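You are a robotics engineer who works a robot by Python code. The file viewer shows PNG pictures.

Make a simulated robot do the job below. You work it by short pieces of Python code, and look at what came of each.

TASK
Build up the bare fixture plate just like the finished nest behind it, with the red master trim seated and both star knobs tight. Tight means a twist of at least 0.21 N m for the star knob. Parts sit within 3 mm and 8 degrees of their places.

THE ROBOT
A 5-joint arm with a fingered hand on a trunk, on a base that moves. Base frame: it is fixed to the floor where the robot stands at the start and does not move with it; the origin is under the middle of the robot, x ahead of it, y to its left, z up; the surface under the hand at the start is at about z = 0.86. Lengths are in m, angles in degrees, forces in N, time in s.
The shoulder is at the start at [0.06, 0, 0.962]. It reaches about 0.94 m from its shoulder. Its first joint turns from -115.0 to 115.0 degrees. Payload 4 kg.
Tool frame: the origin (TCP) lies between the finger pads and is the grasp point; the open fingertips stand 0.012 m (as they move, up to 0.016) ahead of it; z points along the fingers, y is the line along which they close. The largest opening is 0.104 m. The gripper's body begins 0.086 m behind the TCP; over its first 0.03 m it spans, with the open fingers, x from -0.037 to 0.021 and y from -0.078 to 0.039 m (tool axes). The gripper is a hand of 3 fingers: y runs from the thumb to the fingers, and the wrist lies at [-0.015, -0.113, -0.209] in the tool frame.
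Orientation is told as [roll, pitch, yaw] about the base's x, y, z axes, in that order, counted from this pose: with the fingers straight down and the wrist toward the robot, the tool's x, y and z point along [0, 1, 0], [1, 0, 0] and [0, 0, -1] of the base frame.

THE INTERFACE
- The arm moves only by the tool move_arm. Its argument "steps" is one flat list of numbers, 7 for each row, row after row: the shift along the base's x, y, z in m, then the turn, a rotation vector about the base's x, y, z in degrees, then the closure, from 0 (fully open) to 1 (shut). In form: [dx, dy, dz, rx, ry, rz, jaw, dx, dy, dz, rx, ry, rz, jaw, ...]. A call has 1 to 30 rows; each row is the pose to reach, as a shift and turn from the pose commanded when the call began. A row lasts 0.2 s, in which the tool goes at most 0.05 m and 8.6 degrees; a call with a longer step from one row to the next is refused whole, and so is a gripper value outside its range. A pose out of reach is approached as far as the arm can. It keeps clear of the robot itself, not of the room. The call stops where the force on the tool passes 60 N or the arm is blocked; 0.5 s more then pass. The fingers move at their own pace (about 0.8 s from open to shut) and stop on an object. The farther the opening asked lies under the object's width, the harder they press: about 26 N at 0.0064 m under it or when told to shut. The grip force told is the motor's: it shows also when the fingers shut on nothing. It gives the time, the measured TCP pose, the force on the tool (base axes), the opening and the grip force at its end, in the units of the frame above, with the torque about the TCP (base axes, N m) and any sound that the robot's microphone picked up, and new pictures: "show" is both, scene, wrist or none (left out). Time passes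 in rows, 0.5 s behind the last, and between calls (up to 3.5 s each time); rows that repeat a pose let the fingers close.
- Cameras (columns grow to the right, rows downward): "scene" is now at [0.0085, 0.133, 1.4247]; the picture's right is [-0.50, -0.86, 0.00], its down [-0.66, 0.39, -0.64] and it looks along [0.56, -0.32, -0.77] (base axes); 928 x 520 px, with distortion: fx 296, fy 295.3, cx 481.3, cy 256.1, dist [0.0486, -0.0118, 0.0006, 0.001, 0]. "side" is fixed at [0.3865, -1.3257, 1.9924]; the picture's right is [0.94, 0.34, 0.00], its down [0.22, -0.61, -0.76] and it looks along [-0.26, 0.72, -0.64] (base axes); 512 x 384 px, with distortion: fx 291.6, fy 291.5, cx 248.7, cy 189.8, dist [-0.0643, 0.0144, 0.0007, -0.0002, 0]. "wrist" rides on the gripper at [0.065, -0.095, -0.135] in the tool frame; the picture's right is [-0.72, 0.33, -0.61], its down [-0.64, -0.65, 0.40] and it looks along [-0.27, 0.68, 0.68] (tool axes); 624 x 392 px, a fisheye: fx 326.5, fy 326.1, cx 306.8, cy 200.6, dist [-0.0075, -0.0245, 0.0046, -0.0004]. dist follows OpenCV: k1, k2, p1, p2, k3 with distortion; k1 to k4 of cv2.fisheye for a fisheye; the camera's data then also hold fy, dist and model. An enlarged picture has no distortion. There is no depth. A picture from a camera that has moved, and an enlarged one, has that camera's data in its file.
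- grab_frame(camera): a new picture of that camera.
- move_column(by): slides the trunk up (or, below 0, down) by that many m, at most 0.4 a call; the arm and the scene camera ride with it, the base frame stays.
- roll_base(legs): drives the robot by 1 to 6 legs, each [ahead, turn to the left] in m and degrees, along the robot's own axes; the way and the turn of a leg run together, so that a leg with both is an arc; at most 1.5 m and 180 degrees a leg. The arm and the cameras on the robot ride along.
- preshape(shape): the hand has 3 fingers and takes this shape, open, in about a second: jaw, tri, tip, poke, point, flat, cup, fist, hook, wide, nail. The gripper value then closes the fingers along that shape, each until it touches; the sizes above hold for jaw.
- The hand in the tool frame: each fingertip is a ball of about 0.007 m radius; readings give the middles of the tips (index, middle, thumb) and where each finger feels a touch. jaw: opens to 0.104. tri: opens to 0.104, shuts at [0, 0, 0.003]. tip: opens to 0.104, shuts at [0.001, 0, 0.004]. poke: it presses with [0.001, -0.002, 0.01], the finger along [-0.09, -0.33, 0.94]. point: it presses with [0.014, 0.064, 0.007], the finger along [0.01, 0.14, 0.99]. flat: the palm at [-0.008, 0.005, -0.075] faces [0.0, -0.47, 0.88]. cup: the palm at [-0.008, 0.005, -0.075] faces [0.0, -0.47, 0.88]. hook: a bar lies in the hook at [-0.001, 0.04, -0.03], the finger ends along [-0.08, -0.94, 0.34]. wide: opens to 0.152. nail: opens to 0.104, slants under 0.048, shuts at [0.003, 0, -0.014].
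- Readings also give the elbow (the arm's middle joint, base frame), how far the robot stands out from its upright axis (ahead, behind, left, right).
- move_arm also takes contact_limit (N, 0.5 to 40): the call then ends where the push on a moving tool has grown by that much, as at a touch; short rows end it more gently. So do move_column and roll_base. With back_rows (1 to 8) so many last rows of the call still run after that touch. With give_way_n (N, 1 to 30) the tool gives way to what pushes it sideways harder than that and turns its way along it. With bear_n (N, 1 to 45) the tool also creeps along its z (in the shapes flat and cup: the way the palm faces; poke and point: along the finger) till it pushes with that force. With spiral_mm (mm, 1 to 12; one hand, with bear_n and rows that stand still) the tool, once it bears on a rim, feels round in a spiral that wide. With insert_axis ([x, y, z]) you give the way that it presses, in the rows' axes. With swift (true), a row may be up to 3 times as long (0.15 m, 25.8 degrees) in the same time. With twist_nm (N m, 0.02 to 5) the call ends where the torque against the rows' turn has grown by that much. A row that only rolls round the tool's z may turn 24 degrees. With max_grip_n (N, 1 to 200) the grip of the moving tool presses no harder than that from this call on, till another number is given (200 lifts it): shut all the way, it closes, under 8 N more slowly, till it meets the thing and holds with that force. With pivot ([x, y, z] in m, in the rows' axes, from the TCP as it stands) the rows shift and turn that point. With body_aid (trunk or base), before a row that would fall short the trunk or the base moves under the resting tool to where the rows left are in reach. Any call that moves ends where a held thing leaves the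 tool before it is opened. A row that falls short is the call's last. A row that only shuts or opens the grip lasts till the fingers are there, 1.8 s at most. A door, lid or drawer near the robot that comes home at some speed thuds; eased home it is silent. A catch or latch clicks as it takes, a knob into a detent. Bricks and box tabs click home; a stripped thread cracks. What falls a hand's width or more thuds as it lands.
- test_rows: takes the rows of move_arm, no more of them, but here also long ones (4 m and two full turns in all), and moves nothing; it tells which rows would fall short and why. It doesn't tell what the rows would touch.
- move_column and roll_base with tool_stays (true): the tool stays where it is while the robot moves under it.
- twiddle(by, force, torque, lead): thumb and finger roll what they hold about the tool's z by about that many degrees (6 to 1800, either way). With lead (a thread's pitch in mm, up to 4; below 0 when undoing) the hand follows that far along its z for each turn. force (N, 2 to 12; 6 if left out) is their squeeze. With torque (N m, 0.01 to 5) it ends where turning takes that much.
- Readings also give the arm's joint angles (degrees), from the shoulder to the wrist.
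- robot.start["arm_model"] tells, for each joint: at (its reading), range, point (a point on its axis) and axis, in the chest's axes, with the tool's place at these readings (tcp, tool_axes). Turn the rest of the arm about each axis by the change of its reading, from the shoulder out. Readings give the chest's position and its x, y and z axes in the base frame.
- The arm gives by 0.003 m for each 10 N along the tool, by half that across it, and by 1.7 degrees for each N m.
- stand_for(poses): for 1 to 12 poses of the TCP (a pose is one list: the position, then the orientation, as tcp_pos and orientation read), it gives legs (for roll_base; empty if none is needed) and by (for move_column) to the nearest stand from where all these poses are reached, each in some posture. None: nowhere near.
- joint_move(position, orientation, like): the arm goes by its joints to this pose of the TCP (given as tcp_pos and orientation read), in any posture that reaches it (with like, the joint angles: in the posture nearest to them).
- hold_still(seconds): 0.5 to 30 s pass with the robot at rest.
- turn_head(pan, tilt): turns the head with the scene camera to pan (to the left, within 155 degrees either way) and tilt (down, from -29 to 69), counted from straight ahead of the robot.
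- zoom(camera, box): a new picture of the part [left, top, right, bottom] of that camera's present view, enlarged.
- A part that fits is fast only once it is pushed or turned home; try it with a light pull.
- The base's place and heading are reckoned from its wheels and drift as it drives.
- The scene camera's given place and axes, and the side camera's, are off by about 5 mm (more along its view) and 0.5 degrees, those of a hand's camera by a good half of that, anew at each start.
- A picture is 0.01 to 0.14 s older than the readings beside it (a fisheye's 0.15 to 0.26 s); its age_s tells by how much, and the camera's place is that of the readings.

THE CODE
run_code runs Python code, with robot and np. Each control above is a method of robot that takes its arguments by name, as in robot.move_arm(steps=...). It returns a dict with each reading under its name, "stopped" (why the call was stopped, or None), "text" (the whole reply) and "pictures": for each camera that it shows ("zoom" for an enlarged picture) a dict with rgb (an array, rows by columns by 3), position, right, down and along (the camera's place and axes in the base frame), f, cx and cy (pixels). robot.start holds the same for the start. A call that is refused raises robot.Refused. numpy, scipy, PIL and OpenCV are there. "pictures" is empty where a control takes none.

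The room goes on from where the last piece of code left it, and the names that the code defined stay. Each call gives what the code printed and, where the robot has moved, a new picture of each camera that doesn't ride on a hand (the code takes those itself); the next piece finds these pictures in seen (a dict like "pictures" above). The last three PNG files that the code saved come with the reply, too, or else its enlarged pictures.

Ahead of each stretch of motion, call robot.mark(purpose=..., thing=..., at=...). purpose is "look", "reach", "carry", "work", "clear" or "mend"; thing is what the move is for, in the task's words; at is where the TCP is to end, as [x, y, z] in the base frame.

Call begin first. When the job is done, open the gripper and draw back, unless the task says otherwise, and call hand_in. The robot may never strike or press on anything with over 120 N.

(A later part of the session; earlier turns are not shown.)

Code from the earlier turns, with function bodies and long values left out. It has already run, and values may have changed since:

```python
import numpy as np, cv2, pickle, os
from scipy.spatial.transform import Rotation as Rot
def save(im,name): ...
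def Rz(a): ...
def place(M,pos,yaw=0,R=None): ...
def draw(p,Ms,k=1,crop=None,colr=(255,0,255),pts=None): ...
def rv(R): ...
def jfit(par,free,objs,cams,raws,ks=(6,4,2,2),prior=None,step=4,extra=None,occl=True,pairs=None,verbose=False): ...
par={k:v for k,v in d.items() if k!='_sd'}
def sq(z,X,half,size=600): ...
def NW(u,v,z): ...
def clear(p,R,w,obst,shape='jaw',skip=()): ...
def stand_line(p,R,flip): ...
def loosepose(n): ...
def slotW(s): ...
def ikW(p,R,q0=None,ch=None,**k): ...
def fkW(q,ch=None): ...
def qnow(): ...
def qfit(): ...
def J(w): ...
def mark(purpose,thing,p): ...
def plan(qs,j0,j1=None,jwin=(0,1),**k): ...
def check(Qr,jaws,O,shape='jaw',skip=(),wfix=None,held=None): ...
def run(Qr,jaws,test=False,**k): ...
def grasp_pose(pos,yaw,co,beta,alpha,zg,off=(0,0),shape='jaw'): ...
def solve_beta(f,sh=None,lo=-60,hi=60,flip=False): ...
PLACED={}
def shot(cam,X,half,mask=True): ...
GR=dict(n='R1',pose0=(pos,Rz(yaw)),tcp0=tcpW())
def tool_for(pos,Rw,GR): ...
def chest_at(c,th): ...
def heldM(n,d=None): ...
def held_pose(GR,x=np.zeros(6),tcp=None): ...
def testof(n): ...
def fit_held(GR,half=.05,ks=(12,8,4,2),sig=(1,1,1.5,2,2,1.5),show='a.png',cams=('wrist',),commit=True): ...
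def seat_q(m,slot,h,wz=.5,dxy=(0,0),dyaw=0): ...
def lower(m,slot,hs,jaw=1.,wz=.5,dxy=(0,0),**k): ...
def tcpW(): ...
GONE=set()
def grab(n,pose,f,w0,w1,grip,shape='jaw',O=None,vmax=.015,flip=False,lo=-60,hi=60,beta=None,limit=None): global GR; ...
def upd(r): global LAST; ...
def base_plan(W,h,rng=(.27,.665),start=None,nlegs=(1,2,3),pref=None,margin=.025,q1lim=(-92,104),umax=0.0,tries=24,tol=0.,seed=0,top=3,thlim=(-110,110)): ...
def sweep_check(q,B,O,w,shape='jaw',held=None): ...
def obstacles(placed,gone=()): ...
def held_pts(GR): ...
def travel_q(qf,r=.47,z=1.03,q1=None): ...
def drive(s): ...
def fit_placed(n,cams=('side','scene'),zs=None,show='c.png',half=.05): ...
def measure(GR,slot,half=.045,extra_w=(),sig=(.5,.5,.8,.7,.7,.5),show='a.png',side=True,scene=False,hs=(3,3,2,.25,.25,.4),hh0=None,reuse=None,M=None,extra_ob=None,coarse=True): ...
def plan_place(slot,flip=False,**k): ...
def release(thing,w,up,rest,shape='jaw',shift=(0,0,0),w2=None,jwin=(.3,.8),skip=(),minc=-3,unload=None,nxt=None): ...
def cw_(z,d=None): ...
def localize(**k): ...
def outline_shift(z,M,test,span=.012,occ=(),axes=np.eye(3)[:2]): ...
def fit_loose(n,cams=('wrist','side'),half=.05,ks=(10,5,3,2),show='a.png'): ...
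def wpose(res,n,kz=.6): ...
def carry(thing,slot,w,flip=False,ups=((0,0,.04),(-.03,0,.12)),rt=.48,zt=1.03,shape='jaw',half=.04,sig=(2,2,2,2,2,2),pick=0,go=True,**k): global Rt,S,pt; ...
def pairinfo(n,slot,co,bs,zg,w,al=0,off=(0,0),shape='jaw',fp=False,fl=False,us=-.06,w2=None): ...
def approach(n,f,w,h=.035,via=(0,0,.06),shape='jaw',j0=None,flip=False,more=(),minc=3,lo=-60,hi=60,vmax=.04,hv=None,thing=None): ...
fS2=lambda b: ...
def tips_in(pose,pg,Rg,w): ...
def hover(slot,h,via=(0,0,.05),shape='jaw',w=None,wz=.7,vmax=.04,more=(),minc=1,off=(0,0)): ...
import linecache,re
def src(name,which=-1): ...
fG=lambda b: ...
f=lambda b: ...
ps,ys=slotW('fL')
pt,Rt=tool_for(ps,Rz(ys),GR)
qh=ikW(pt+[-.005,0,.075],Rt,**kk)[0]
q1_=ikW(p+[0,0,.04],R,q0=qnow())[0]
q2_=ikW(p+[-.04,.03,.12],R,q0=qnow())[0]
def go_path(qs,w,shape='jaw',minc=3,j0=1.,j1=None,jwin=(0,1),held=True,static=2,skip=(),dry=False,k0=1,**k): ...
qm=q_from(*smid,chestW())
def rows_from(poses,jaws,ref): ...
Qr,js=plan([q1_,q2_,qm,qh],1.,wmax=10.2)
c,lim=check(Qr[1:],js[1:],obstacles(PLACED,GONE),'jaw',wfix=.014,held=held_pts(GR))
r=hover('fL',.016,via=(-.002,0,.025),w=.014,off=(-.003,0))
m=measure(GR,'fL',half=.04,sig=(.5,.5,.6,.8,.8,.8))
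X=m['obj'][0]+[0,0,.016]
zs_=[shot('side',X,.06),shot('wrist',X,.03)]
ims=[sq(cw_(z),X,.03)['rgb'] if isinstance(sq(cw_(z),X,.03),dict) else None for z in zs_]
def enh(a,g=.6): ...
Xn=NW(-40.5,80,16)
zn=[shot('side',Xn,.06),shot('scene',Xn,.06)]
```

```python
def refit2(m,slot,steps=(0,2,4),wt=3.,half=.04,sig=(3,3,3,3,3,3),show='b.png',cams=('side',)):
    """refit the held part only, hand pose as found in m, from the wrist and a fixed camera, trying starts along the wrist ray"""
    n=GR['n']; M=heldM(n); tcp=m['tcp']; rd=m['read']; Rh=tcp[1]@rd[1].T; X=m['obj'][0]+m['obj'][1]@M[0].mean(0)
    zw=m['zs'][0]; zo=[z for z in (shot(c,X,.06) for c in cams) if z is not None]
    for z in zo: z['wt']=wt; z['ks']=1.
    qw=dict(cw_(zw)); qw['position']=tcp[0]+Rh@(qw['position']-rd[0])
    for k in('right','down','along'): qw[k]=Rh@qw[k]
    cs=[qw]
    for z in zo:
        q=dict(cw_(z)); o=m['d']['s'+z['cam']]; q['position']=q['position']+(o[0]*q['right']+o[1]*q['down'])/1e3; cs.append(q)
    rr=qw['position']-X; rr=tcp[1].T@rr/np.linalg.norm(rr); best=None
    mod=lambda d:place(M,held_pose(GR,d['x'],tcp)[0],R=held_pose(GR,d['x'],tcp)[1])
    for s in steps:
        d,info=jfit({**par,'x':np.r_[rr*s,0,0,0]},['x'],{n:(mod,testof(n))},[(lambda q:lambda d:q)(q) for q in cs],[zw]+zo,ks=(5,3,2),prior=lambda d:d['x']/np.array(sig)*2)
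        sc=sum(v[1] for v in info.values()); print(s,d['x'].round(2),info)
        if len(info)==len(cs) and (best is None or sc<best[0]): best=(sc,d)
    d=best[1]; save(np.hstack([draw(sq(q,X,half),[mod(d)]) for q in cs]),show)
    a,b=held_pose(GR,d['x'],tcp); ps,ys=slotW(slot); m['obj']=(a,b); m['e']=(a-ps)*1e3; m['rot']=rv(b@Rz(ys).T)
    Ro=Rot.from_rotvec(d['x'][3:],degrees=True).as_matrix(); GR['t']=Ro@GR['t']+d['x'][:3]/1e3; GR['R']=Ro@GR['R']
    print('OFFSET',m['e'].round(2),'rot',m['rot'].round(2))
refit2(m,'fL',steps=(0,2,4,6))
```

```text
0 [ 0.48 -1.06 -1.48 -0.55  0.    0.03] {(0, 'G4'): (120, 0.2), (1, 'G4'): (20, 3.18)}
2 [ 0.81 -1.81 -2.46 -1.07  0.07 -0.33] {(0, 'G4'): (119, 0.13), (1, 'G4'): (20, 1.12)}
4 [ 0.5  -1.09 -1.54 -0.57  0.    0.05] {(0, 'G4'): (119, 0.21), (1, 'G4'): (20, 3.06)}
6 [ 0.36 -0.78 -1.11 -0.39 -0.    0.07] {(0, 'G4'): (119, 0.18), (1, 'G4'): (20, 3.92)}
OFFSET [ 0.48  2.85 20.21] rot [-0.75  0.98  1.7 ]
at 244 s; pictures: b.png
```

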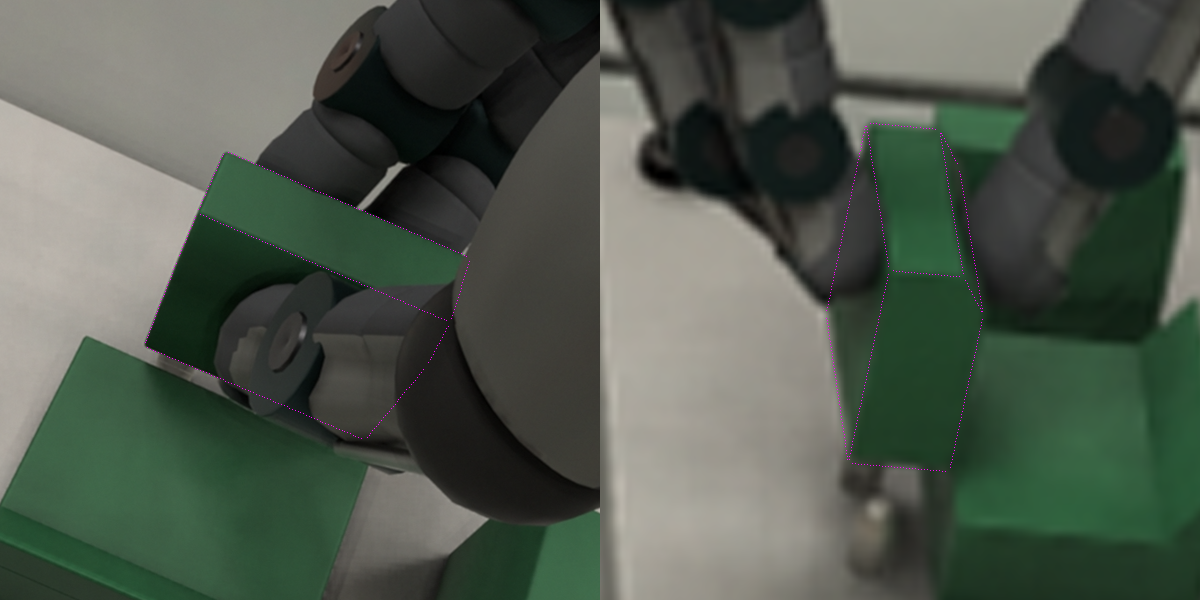

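```python
refit2(m,'fL',steps=(0,.7))
r=lower(m,'fL',[19.5,18,14,11.3,10.6,9,7,4.5,2.5,1.2],wz=.9,dxy=(-.4,0),contact_limit=5)
m=measure(GR,'fL',half=.04,sig=(.4,.4,.4,2,2,2),hh0=m['d']['hh'])
```

```text
0 [ 0.05 -0.1  -0.14 -0.07  0.   -0.02] {(0, 'G4'): (120, 0.14), (1, 'G4'): (21, 0.65)}
0.7 [ 0.05 -0.11 -0.16 -0.08  0.01 -0.04] {(0, 'G4'): (120, 0.15), (1, 'G4'): (21, 0.61)}
OFFSET [ 0.56  2.86 20.37] rot [-0.75  1.07  1.7 ]
residual rot [-0.69 -0.3   0.96] q [ -91.7   53.2   78.1   91.2 -144.8]
t 246.6 W [350.8 105.2 902.4] ori [ 22.7   0.3 176.5] F(W) [0.  0.4 3.1] M [0.02, 0.0, 0.0] w 0.0098 g 15.1 q [ -91.6   53.    78.    91.3 -145. ] chest z 1.1206 stopped None
    fingertips: [[0.0061, 0.0089, 0.004], [-0.0114, 0.0099, 0.003], [-0.0007, -0.0146, 0.002]] | touch: [[0.0066, 0.0036, 0.0035], [-0.0115, 0.0053, 0.0029], [-0.0007, -0.0113, 0.0038]]
by readings: offset [-0.43 -1.01  2.66] rot [-0.52 -0.45  1.02]
x [ 0.69  0.12  0.33  1.47 -1.34  2.68] hh [ 3.2   2.42  0.56  0.02 -0.04  0.28] side [-0.02 -0.25] {'wrist': (3827, 0.54), 'wrist*': (128, 0.12), 'side': (884, 0.31), 'side*': (28, 0.48)}
OFFSET from seat mm [ 1.01 -0.15  2.9 ] rot [ 0.68 -2.85 -0.83]
at 247 s; pictures: scene, side, b.png, a.png
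```

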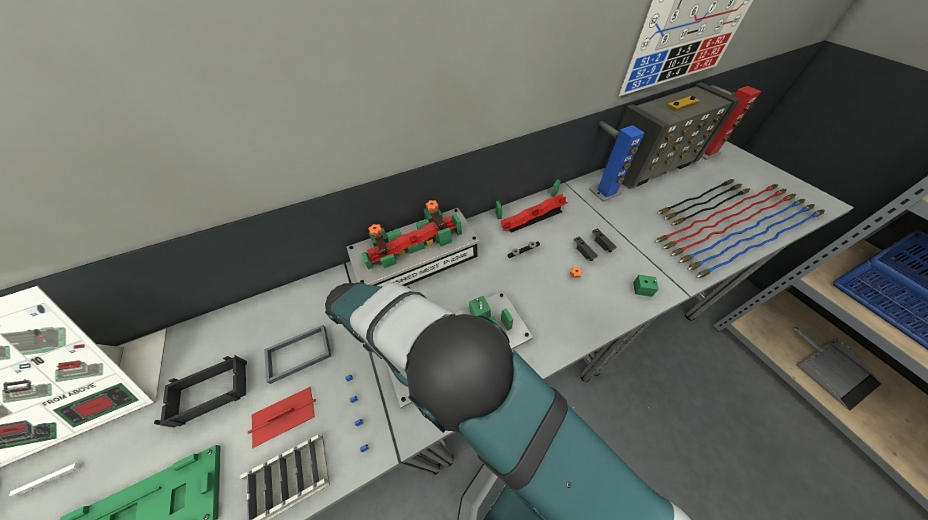

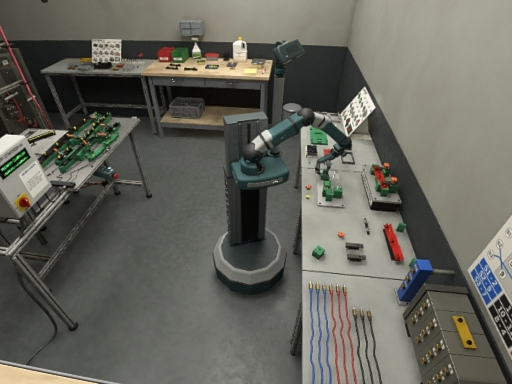

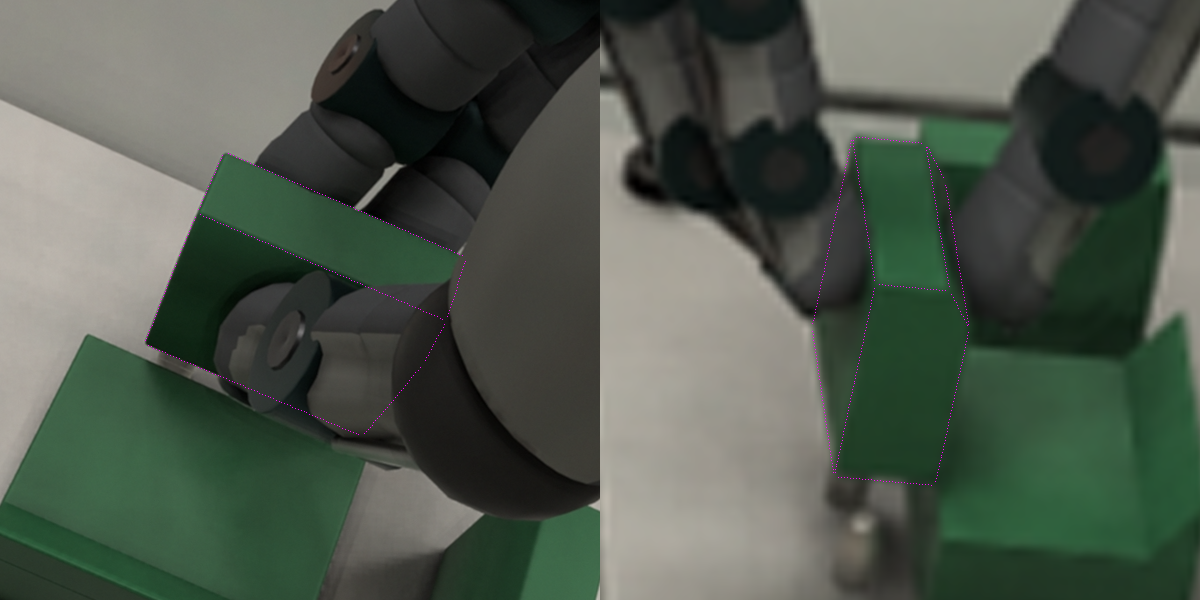

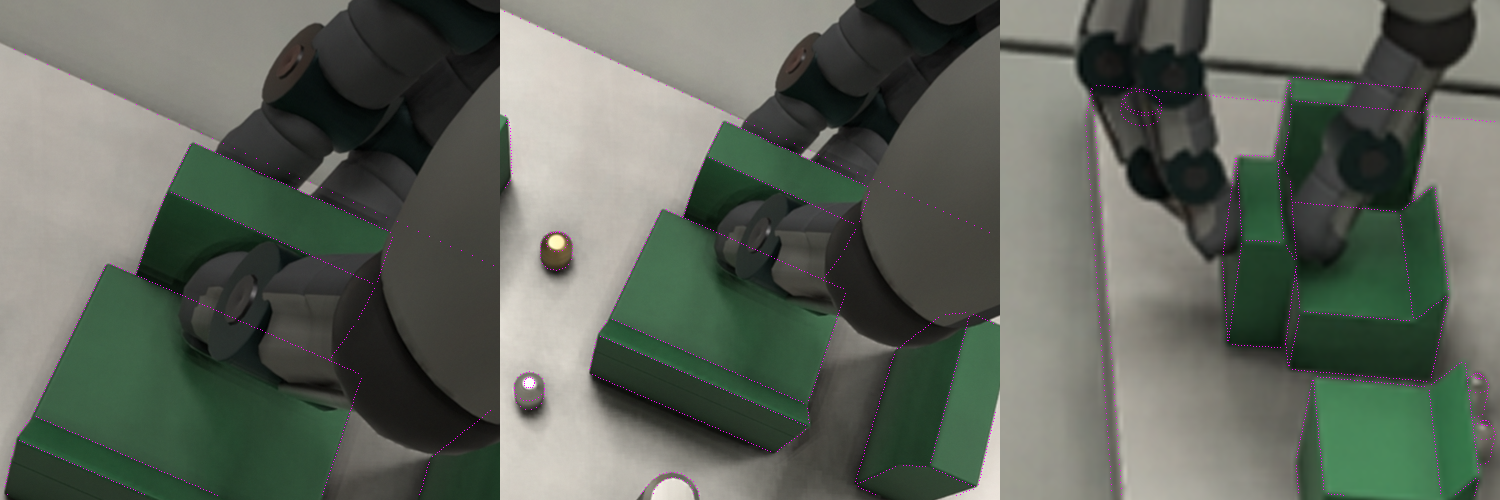

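```python
PLACED['G4']='fL'
def info2(extra,*a,**k):
    for n_,s_ in extra.items(): PLACED[n_]=s_
    try: pairinfo(*a,**k)
    finally:
        for n_ in extra: PLACED.pop(n_)
print('--- Y1'); info2({},'Y1','yL',0,(5,10,15,20),.0115,.024,shape='tip',w2=.016); info2({'R2':'rL'},'Y1','yL',0,(5,10,15,20),.0115,.024,shape='tip',w2=.016)
print('--- G6'); info2({'G5':'bR'},'G6','bL',180,(20,30,40),.041,.024,w2=.016); info2({'R2':'rL','G5':'bR'},'G6','bL',180,(20,30,40),.041,.024,w2=.016)
print('--- G5'); info2({},'G5','bR',180,(40,45,50),.041,.024,w2=.016); info2({'R2':'rL'},'G5','bR',180,(40,45,50),.041,.024,w2=.016)
print('--- R2'); info2({},'R2','rL',0,(-5,0,5,10,15),.032,.056,fp=True,w2=.046); info2({'G6':'bL'},'R2','rL',0,(0,5,10),.032,.056,fp=True,w2=.046)
```

```text
--- Y1
Y1 yL b 5 | az 68.5 v -0.93 r 0.796 table:4 K1:30.9 plate:37.4 | az -7.3 v 0.11 r 0.327 S3:-0.2 plate:4 S2:4.8
Y1 yL b 10 | az 62.1 v -0.70 r 0.586 table:3.9 K1:29.7 plate:40.4 | az -13.7 v 0.17 r 0.334 S3:2 S2:3.1 plate:3.9
Y1 yL b 15 | az 56.1 v -0.56 r 0.460 table:3.9 K1:28.4 plate:43.3 | az -19.7 v 0.22 r 0.345 S2:1.4 plate:3.9 S3:4.4
Y1 yL b 20 | az 50.6 v -0.47 r 0.377 table:3.9 K1:26.7 plate:43.8 | az -25.1 v 0.28 r 0.359 S2:-0.2 plate:3.9 pin_bL:4.6
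Y1 yL b 5 | az 68.5 v -0.93 r 0.796 table:4 K1:30.9 plate:37.4 | az -7.3 v 0.11 r 0.327 S3:-0.2 R2:2 plate:4
Y1 yL b 10 | az 62.1 v -0.70 r 0.586 table:3.9 K1:29.7 plate:40.4 | az -13.7 v 0.17 r 0.334 R2:-0.9 S3:2 S2:3.1
Y1 yL b 15 | az 56.1 v -0.56 r 0.460 table:3.9 K1:28.4 plate:43.3 | az -19.7 v 0.22 r 0.345 R2:-3.7 S2:1.4 plate:3.9
Y1 yL b 20 | az 50.6 v -0.47 r 0.377 table:3.9 K1:26.7 plate:43.8 | az -25.1 v 0.28 r 0.359 R2:-6.5 S2:-0.2 plate:3.9
--- G6
G6 bL b 20 | az 7.4 v -0.61 r 0.674 wall:-1.5 T:24.7 table:31.1 | az -25.1 v 0.29 r 0.393 studL:9 S3:13.2 S2:15.2
G6 bL b 30 | az -1.8 v -0.48 r 0.651 wall:2.2 T:20.5 table:30.1 | az -34.3 v 0.40 r 0.431 studL:5 S3:13.1 S2:15
G6 bL b 40 | az -8.7 v -0.37 r 0.641 wall:5.9 T:15.8 table:29.1 | az -41.2 v 0.51 r 0.474 studL:2.5 S3:13.1 S2:14.9
G6 bL b 20 | az 7.4 v -0.61 r 0.674 wall:-1.5 T:24.7 table:31.1 | az -25.1 v 0.29 r 0.393 R2:4.6 studL:9 S3:13.2
G6 bL b 30 | az -1.8 v -0.48 r 0.651 wall:2.2 T:20.5 table:30.1 | az -34.3 v 0.40 r 0.431 R2:3.1 studL:5 S3:13.1
G6 bL b 40 | az -8.7 v -0.37 r 0.641 wall:5.9 T:15.8 table:29.1 | az -41.2 v 0.51 r 0.474 R2:0.7 studL:2.5 S3:13.1
--- G5
G5 bR b 40 | az 33.5 v -0.79 r 0.774 wall:21.2 table:29.1 T:29.2 | az -41.2 v 0.42 r 0.472 R1:5 S3:9.8 S1:12.2
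G5 bR b 45 | az 30.8 v -0.73 r 0.735 wall:21.8 T:27.2 table:28.7 | az -43.9 v 0.47 r 0.494 R1:5.6 S3:9.4 S1:12.2
G5 bR b 50 | az 28.5 v -0.69 r 0.704 wall:22.4 T:24.9 table:28.3 | az -46.2 v 0.51 r 0.514 R1:6.2 S3:8.5 S1:12.2
G5 bR b 40 | az 33.5 v -0.79 r 0.774 wall:21.2 table:29.1 T:29.2 | az -41.2 v 0.42 r 0.472 R1:5 S3:9.8 S1:12.2
G5 bR b 45 | az 30.8 v -0.73 r 0.735 wall:21.8 T:27.2 table:28.7 | az -43.9 v 0.47 r 0.494 R1:5.6 S3:9.4 S1:12.2
G5 bR b 50 | az 28.5 v -0.69 r 0.704 wall:22.4 T:24.9 table:28.3 | az -46.2 v 0.51 r 0.514 R1:6.2 S3:8.5 S1:12.2
--- R2
R2 rL b -5 | az 58.1 v -1.03 r 0.764 table:23.6 C1:104.7 C2:106.8 | az 5.9 v 0.04 r 0.382 S2:-0.4 studL:14 pin_rL:19.2
R2 rL b 0 | az 51.5 v -0.92 r 0.672 table:24.5 C1:103.5 C2:105.7 | az -0.7 v 0.10 r 0.380 S2:-0.5 studL:14 pin_rL:19.2
R2 rL b 5 | az 44.9 v -0.83 r 0.611 table:23.9 C1:102.3 C2:104.1 | az -7.3 v 0.16 r 0.384 S2:-0.5 studL:14 pin_rL:18.7
R2 rL b 10 | az 38.5 v -0.77 r 0.572 table:23.3 C1:100.9 C2:101.7 | az -13.7 v 0.22 r 0.392 S2:-0.6 studL:14 pin_rL:18.2
R2 rL b 15 | az 32.5 v -0.72 r 0.548 table:22.7 C2:98.7 C1:99.1 | az -19.7 v 0.29 r 0.405 S2:-0.7 studL:14 pin_rL:17.7
R2 rL b 0 | az 51.5 v -0.92 r 0.672 table:24.5 C1:103.5 C2:105.7 | az -0.7 v 0.10 r 0.380 S2:-0.5 studL:14 G6:15.7
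R2 rL b 5 | az 44.9 v -0.83 r 0.611 table:23.9 C1:102.3 C2:104.1 | az -7.3 v 0.16 r 0.384 S2:-0.5 studL:14 G6:16.9
R2 rL b 10 | az 38.5 v -0.77 r 0.572 table:23.3 C1:100.9 C2:101.7 | az -13.7 v 0.22 r 0.392 S2:-0.6 studL:14 G6:17.1
at 247 s; pictures: none, as the robot has not moved
```

```python
fY=lambda b:grasp_pose(*loosepose('Y1'),0,b,0,.0115,shape='tip')
pg,Rg=fY(12.5); W_,h_=stand_line(pg,Rg,False); S=base_plan(W_,h_,rng=(.42,.62),nlegs=(1,2,3),margin=.02,umax=0.,q1lim=(-90,100)); s=S[0]
qf=ikW(pg,Rg,ch=chest_at(s['b'][:2],s['b'][2]),q0=np.zeros(5))[0]; qt=travel_q(qf,r=.46,z=1.04); print(qf.round(1),qt.round(1))
c=sweep_check(qt,s['B'],obstacles(PLACED),.104)
```

```text
0 cost 2.00 legs [[0.105, -26.454], [0.405, 0.606], [0.052, 62.74]] end [ -0.078  -0.538 -30.976] r 0.450 q1 -90 clear 0.029
1 cost 3.03 legs [[0.149, 29.979], [-0.0, 104.141], [-0.677, 29.977]] end [-0.102 -0.765 96.227] r 0.609 q1 37 clear 0.030
2 cost 3.05 legs [[0.072, 137.336], [-0.792, 31.602]] end [ -0.097  -0.765 101.07 ] r 0.610 q1 42 clear 0.021
[-90.   37.3 111.6  -7.7 -20.2] [-90.    2.9 129.2   9.1 -20.2]
sweep clearance (np.float64(77.9), 'studR') tcp u 0.21..0.39 v -0.58..0.11 z 1.040
at 247 s; pictures: none, as the robot has not moved
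```

```python
r=release('short front guide',.021,(0,0,.06),[],w2=.04,jwin=(.5,1),skip=('G4',),unload=1.2)
print(r['text'].split('\n')[-1])
fit_placed('G4',cams=('side',))
```

```text
rows 3 min clearance (np.float64(31.7), 'S2', 0)  q end [ -91.6   47.    78.4   96.9 -145. ]
t 248.8 W [350.6 105.8 960.7] ori [ 22.7   0.3 176.6] F(W) [-0.3  0.1 -0.6] M [-0.01, 0.02, 0.02] w 0.0392 g 0.1 q [ -91.7   47.    78.4   96.8 -145. ] chest z 1.1206 stopped None
    fingertips: [[0.0081, 0.0269, 0.0039], [-0.0115, 0.0275, 0.0042], [-0.001, -0.0272, 0.0026]]
head pan, tilt: [40.1, 52.1]
G4 in fL du,dv,dyaw,dz [-0.04  0.2   0.35  0.15] sd [0.31 1.66 0.48 1.23] {'side': (29, 0.05)}
at 249 s; pictures: scene, side, c.png
```

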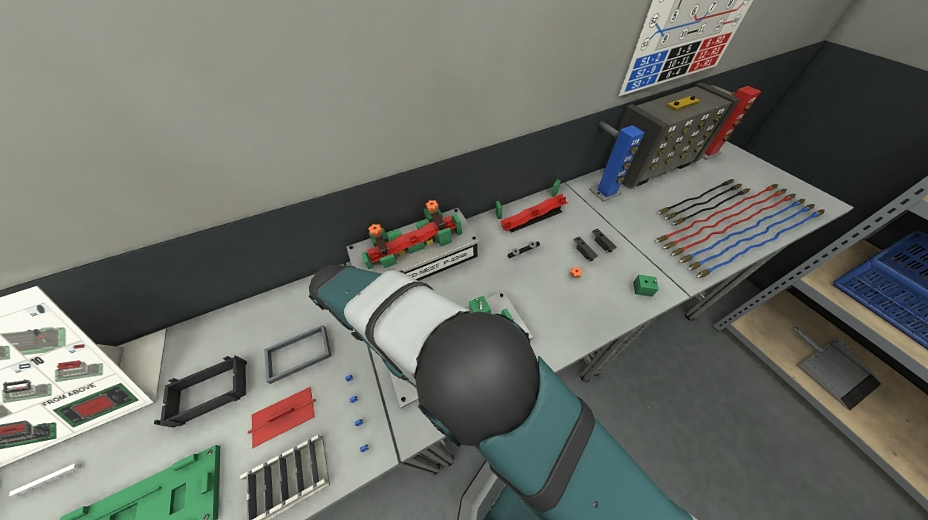

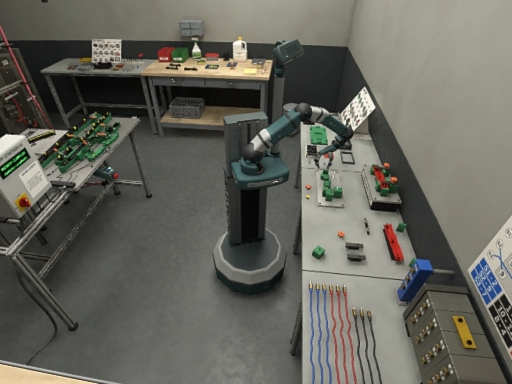

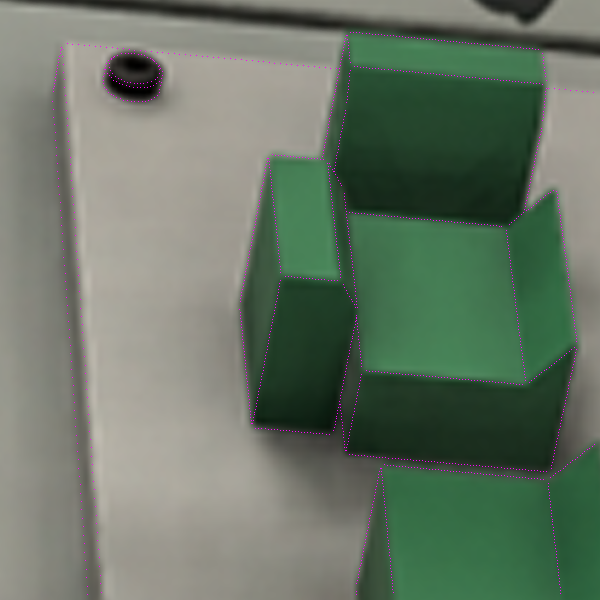

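```python
mark('reach','yellow sensor',pg)
p,R=tcpW(); qa=ikW(p+[0,0,.05],R,q0=qnow())[0]
Qr,js=plan([qa,qt],J(.04),J(.104),wmax=9.5); print(len(Qr)); c,lim=check(Qr,js,obstacles(PLACED,GONE),'jaw'); assert c>15 and not lim and len(Qr)<=30
tx=robot.test_rows(steps=rows_from([fkW(q) for q in Qr[:30]],js[:30],fkW(qfit())))['text'].split('\n')[0]; assert 'every row' in tx,tx
r=run(Qr,js,swift=True)
r=upd(robot.preshape(shape='tip'))
r=drive(s); localize()
print(solve_beta(fY))
```

```text
20
rows 20 min clearance (np.float64(48.0), 'studL', 0)  q end [-90.    2.9 129.2   9.1 -20.2]
t 253.3 W [ 360.4  132.9 1040.2] ori [-12.4   0.3  38.1] F(W) [ 0.  -0.2 -0.4] M [0.0, 0.0, -0.01] w 0.0976 g 0.2 q [-89.9   2.9 128.8   9.7 -20.3] chest z 1.1206 stopped None
    fingertips: [[0.0063, 0.0586, 0.0036], [-0.0113, 0.0586, 0.0042], [-0.0002, -0.0599, -0.0002]]
t 264.1 stopped None planned [ -0.078  -0.538 -30.976] odo [ -0.083  -0.534 -29.417]
base [ -0.074  -0.538 -29.843] odometry error [ 8.2  -4.39 -0.43] chamfer 0.66 n 2390 med 0.3
12.292346621277444
at 266 s; pictures: scene, side, b.png
```

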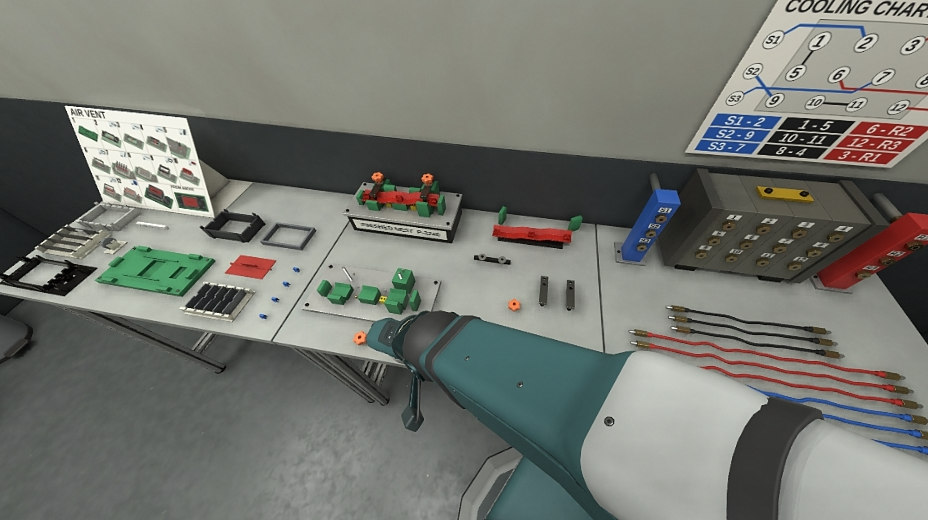

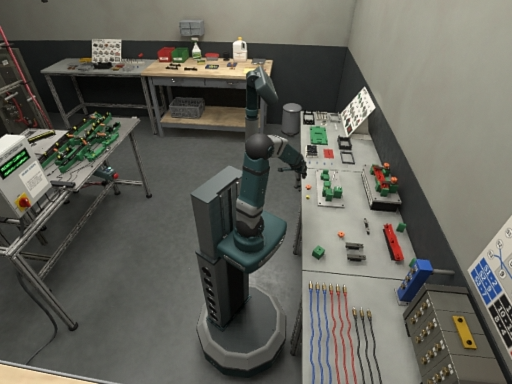

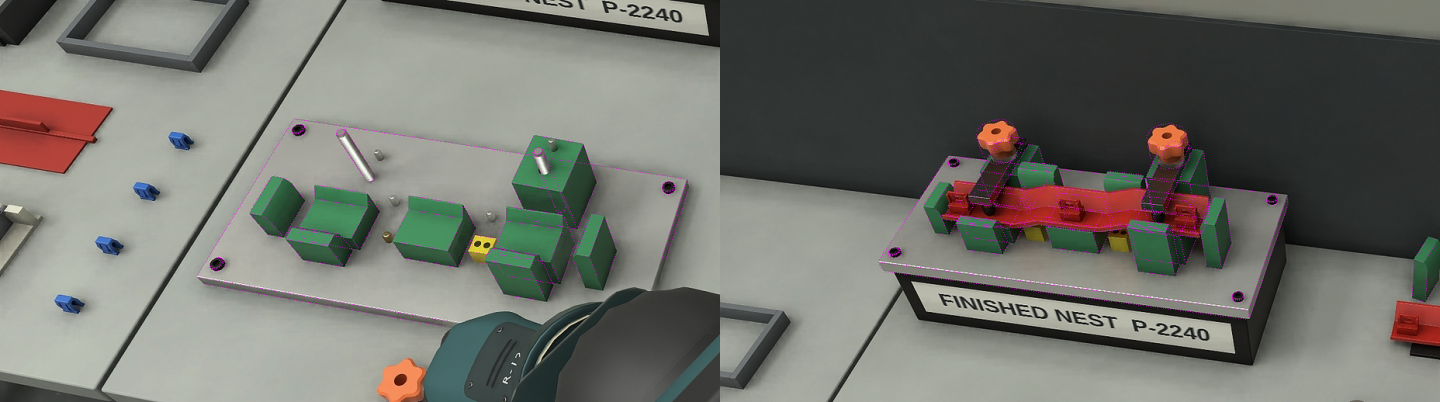

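```python
r=approach('Y1',fY,.034,h=.028,via=(-.01,-.01,.06),shape='tip',j0=0)
res,zs=fit_loose('Y1',half=.035)
```

```text
rows 7 min clearance (np.float64(20.7), 'Y1', 6)  q end [-89.4  33.2 112.6  -4.4 -19.9]
beta 12.3 q [-89.4  36.9 112.3  -7.9 -19.9] at grasp [(np.float64(3.9), 'table'), (np.float64(26.6), 'K1'), (np.float64(41.8), 'plate'), (np.float64(54.7), 'G1')]
t 270.4 W [266.2 -82.7 903.4] ori [-12.4   0.2  75.1] F(W) [-0.4  0.5 -0.7] M [-0.02, 0.03, 0.0] w 0.0324 g 0.1 q [-89.3  33.4 112.4  -4.3 -20.1] chest z 1.12 stopped None
    mean force: [0.04, -0.06, -0.06] | fingertips: [[0.0004, 0.0228, 0.0047], [-0.0084, -0.0037, -0.0469], [0.0002, -0.0251, 0.0026]]
wrist [263.38 -83.1   74.42   0.37] delta [-0.97 -1.53 -0.63] {(0, 'Y1'): (205, 0.41)}
side [264.41 -81.94  75.83  -0.  ] delta [ 0.06 -0.37  0.78] {(0, 'Y1'): (9, 0.06)}
at 270 s; pictures: scene, side, a.png
```

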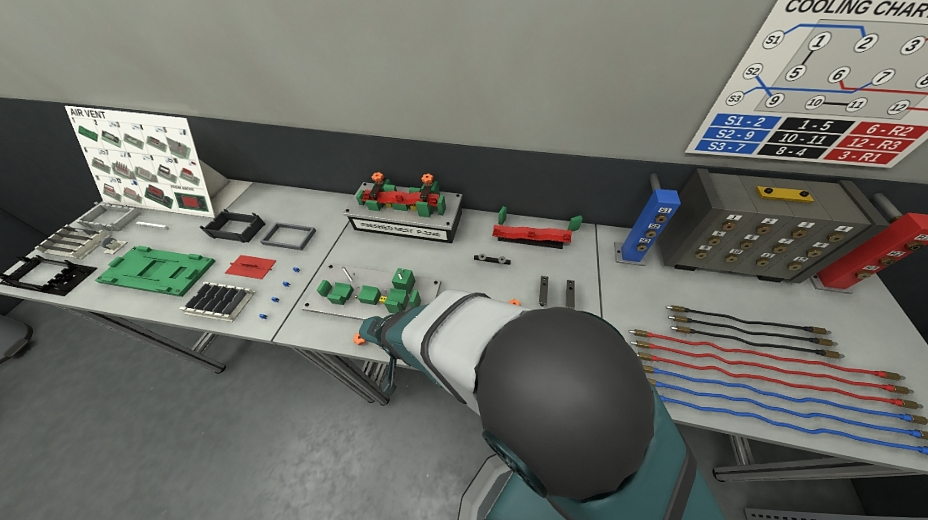

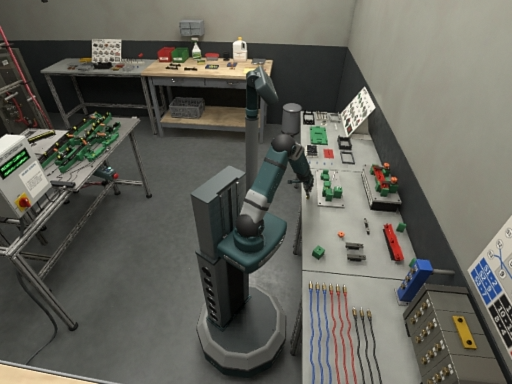

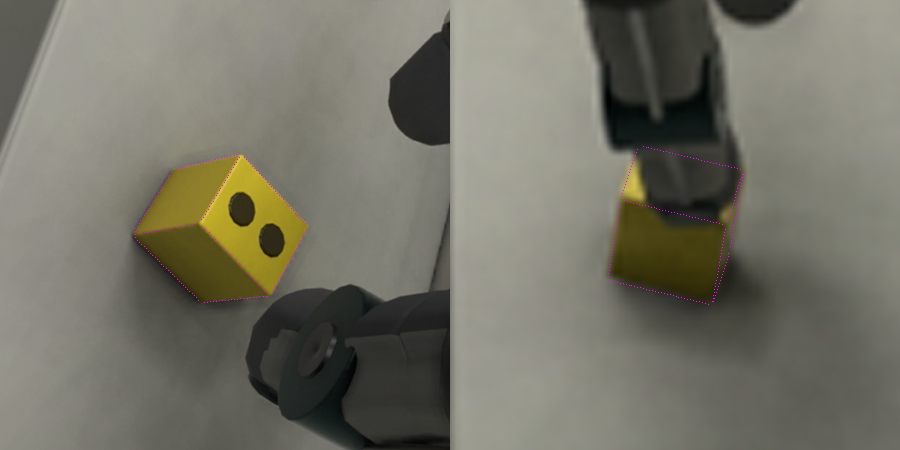

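```python
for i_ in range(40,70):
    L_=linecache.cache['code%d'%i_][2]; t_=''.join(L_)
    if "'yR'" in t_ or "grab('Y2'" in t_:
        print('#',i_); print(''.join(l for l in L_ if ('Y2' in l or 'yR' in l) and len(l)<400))
print(src('rel'))
```

```text
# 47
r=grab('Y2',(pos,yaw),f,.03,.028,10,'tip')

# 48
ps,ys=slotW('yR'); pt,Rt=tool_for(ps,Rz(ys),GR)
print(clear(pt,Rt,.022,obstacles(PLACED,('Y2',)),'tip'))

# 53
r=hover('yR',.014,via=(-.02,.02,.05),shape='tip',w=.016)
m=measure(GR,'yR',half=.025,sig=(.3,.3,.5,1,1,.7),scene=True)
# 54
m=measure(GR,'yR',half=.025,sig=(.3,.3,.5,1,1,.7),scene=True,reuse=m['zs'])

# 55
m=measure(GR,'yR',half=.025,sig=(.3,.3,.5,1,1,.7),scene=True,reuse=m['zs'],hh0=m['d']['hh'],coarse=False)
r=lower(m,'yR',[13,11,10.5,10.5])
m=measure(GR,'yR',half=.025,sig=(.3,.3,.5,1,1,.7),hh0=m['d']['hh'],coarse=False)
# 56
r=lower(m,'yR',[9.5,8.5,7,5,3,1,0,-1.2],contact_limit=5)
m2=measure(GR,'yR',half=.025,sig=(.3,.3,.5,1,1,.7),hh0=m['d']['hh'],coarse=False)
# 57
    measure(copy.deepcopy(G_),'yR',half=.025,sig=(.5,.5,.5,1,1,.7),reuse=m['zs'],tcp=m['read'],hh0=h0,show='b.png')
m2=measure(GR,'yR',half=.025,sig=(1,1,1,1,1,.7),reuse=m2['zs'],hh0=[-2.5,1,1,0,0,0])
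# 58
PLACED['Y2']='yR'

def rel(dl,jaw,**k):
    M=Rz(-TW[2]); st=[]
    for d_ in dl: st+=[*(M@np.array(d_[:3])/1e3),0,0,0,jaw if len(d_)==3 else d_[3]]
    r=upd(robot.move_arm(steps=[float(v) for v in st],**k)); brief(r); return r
at 270 s; pictures: none, as the robot has not moved
```

```python
pose=wpose(res,'Y1'); f=lambda b:grasp_pose(*pose,0,b,0,.0115,shape='tip')
r=grab('Y1',pose,f,.034,.028,12,'tip')
x=fit_held(GR,half=.025,ks=(16,8,4,2),sig=(2,2,2,3,3,3),commit=False)
```

```text
beta 11.8 q [-89.4  36.7 112.5  -7.8 -19.2] [0. 0. 0.]
t 272.8 W [261.1 -81.8 875.7] ori [-11.6   0.1  74.6] F(W) [-0.3  0.2  0.6] M [0.0, 0.01, -0.02] w 0.0131 g 12.3 q [-89.7  36.7 112.5  -7.7 -18.9] chest z 1.12 stopped None
    mean force: [0.14, 0.32, 0.29] | fingertips: [[0.0008, 0.0116, 0.0031], [-0.0082, -0.0028, -0.0541], [0.0001, -0.0107, 0.0008]] | touch: [[0.0013, 0.008, 0.0034], -, [0.0, -0.0054, 0.003]]
err [-2.08  1.23 -0.49] [-0.01  0.2   0.14]
in-hand change [ 0.9   1.41 -0.72  2.47  0.89 -0.25] [0.09 0.16 0.23 0.18 0.07 0.1 ] {(0, 'Y1'): (119, 0.12)}
at 273 s; pictures: scene, side, a.png
```

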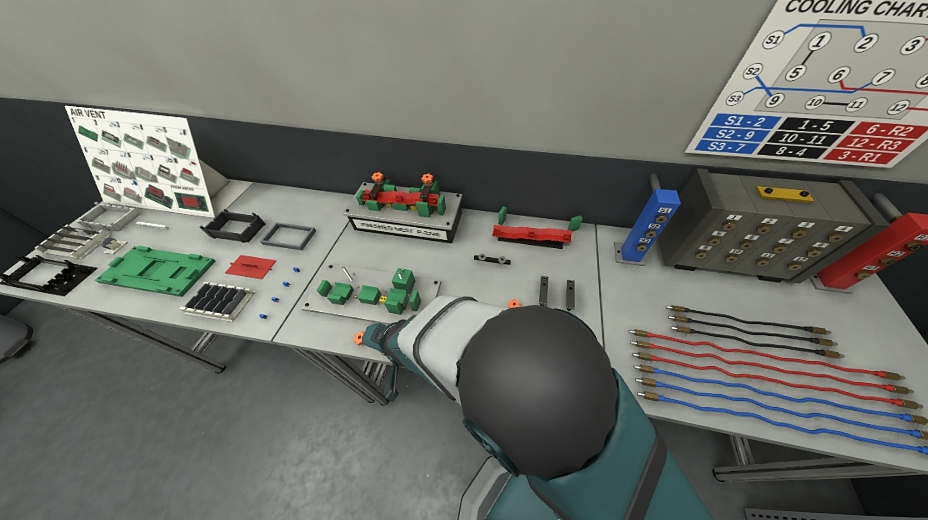

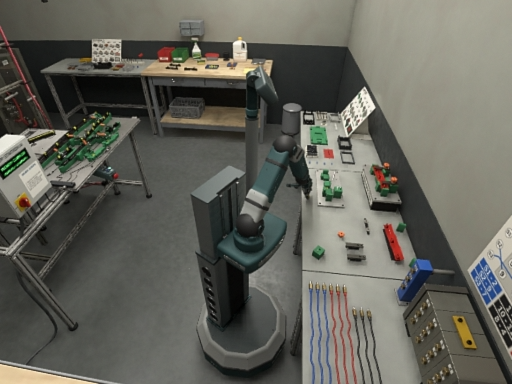

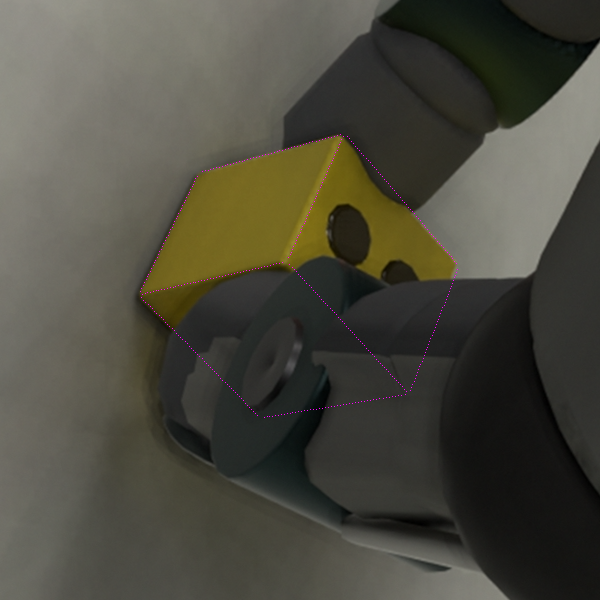

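```python
x=fit_held(GR,half=.025,ks=(16,8,4,2),sig=(2,2,2,3,3,3))
S,pt,Rt=plan_place('yL',rng=(.35,.55),pref=lambda b,r:.15*abs(b[2]+85),nlegs=(1,2,3),margin=.02,umax=0.,q1lim=(-88,100))
print(clear(pt,Rt,.014,obstacles(PLACED,GONE),'tip'))
```

```text
in-hand change [ 0.93  1.34 -0.81  2.45  0.86 -0.25] [0.1  0.17 0.23 0.18 0.07 0.1 ] {(0, 'Y1'): (117, 0.12)}
0 cost 1.82 legs [[-0.253, -52.351], [-0.645, -2.516]] end [ -0.28    0.306 -85.011] r 0.550 q1 -69 clear 0.042
1 cost 1.91 legs [[-0.111, -31.386], [-0.269, -22.295], [-0.513, -1.173]] end [ -0.28    0.306 -84.999] r 0.550 q1 -69 clear 0.033
2 cost 2.74 legs [[-0.269, 48.822], [0.173, 53.429], [0.542, 8.985]] end [-0.092  0.134 81.092] r 0.350 q1 97 clear 0.037
[(np.float64(0.2), 'S2'), (np.float64(3.3), 'plate'), (np.float64(3.7), 'S3'), (np.float64(4.5), 'pin_yL')]
at 273 s; pictures: a.png
```

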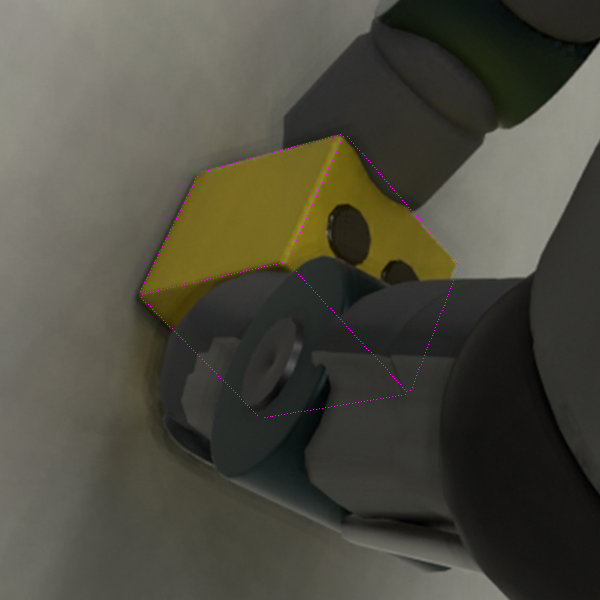

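```python
carry('yellow sensor','yL',.014,shape='tip',half=.025,rng=(.35,.53),pref=lambda b,r:.1*abs(b[2]+85),nlegs=(2,),margin=.02,umax=0.,q1lim=(-88,100),rt=.5,ups=((0,0,.04),(-.01,-.02,.12)))
```

```text
0 cost 1.82 legs [[-0.243, -53.588], [-0.645, -2.276]] end [ -0.26    0.301 -86.008] r 0.530 q1 -70 clear 0.041
1 cost 2.70 legs [[-0.297, 94.825], [0.788, 15.911]] end [-0.092  0.134 80.592] r 0.350 q1 96 clear 0.039
2 cost 3.50 legs [[-0.935, -81.856], [0.073, 124.797]] end [-0.314  0.228 12.797] r 0.530 q1 28 clear 0.084
final q [-70.5  45.5  93.3   0.2 -19.2]
sweep clearance (np.float64(106.5), 'held-R2') tcp u 0.23..0.36 v -0.51..0.11 z 1.030
rows 9 min clearance (np.float64(38.9), 'table', 0)  q end [-70.5   9.1 124.2   5.6 -19.2]
t 275.4 W [ 359.6 -244.3 1034. ] ori [-12.7  -2.8  55.5] F(W) [0.  0.  0.1] M [-0.03, 0.0, -0.01] w 0.0129 g 12.1 q [-70.4   8.8 124.4   5.2 -19.3] chest z 1.12 stopped None
    fingertips: [[0.0008, 0.0116, 0.0031], [-0.0074, -0.0024, -0.0589], [0.0001, -0.0107, 0.0008]] | touch: [[0.0014, 0.0079, 0.0035], -, [-0.0003, -0.0061, 0.0031]]
in-hand change [-0.11 -0.02  0.26  0.87  0.15 -0.39] [0.06 0.11 0.16 0.16 0.06 0.09] {(0, 'Y1'): (116, 0.1)}
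0 cost 1.82 legs [[-0.244, -53.381], [-0.647, -2.292]] end [ -0.263   0.303 -85.817] r 0.530 q1 -70 clear 0.041
t 281.4 stopped None planned [ -0.263   0.303 -85.817] odo [ -0.226   0.311 -87.847]
    ['touch: [[0.0013, 0.0079, 0.003], -, [0.0005, -0.0058, 0.0035]]']
base [ -0.242   0.32  -87.026] odometry error [-16.23   9.16   0.82] chamfer 0.30 n 2280 med 0.27
at slot q [-69.9  44.   96.7  -2.7 -20.4] pos err 0.0 rot [-0.9   0.28 -0.77]
at 281 s; pictures: scene, side, a.png, b.png
```

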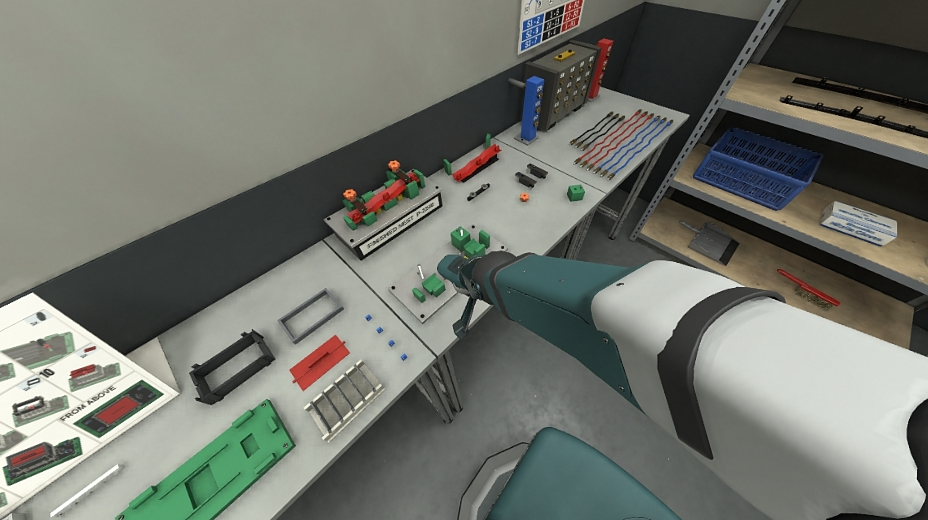

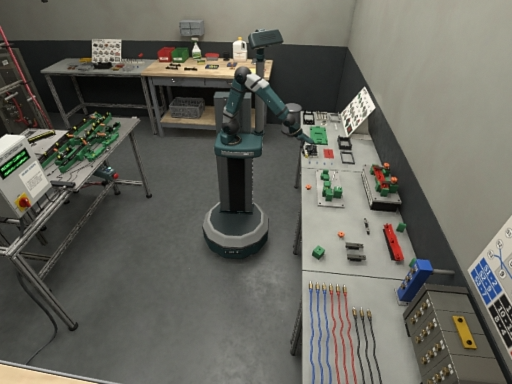

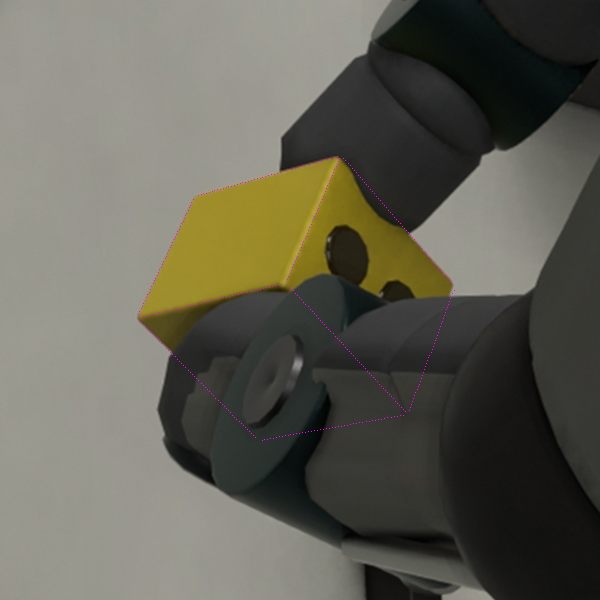

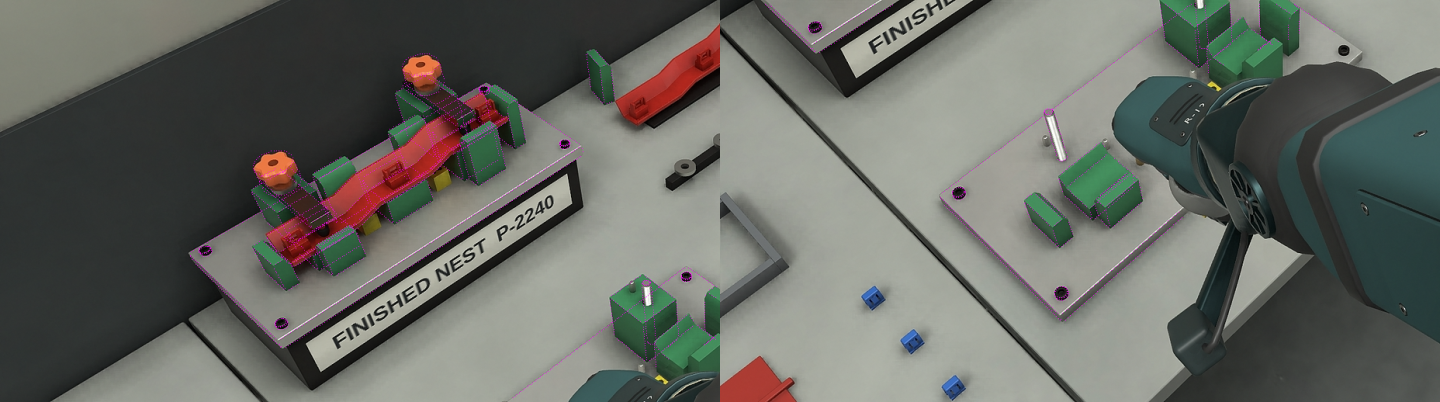

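```python
x=fit_held(GR,half=.025,ks=(12,8,4,2),sig=(1,1,1,2,2,2),show='b.png')
r=hover('yL',.022,via=(-.01,0,.05),shape='tip',w=.014)
m=measure(GR,'yL',half=.025,sig=(.3,.3,.5,1,1,.7))
```

```text
in-hand change [ 0.02  0.1   0.4  -2.41 -1.48 -1.27] [0.06 0.11 0.15 0.19 0.06 0.1 ] {(0, 'Y1'): (118, 0.19)}
residual rot [-0.49  0.15 -0.78]
rows 8 min clearance (np.float64(9.5), 'held-S3', 7)  q end [-69.7  41.9  94.9   3.6 -18.3]
t 283.4 W [377.1  66.  908.9] ori [-11.3  -1.1  -3.1] F(W) [ 0.1  0.8 -0.8] M [-0.01, 0.01, 0.03] w 0.0128 g 12.1 q [-69.9  42.1  94.6   3.8 -18. ] chest z 1.1193 stopped None
    fingertips: [[0.0008, 0.0116, 0.0031], [-0.0074, -0.0024, -0.0589], [0.0001, -0.0107, 0.0008]] | touch: [[0.0012, 0.0077, 0.0031], -, [-0.0002, -0.0058, 0.0029]]
x [-0.06  0.07 -0.05 -0.27 -0.04 -0.05] hh [ 2.87  1.79 -0.14  0.16  0.46  0.17] side [ 0.01 -0.24] {'wrist': (3509, 0.75), 'wrist*': (107, 0.34), 'side': (927, 0.28), 'side*': (14, 1.4)}
OFFSET from seat mm [ 3.26 -0.56 21.21] rot [-0.13  0.37 -0.61]
at 283 s; pictures: scene, side, b.png, a.png
```

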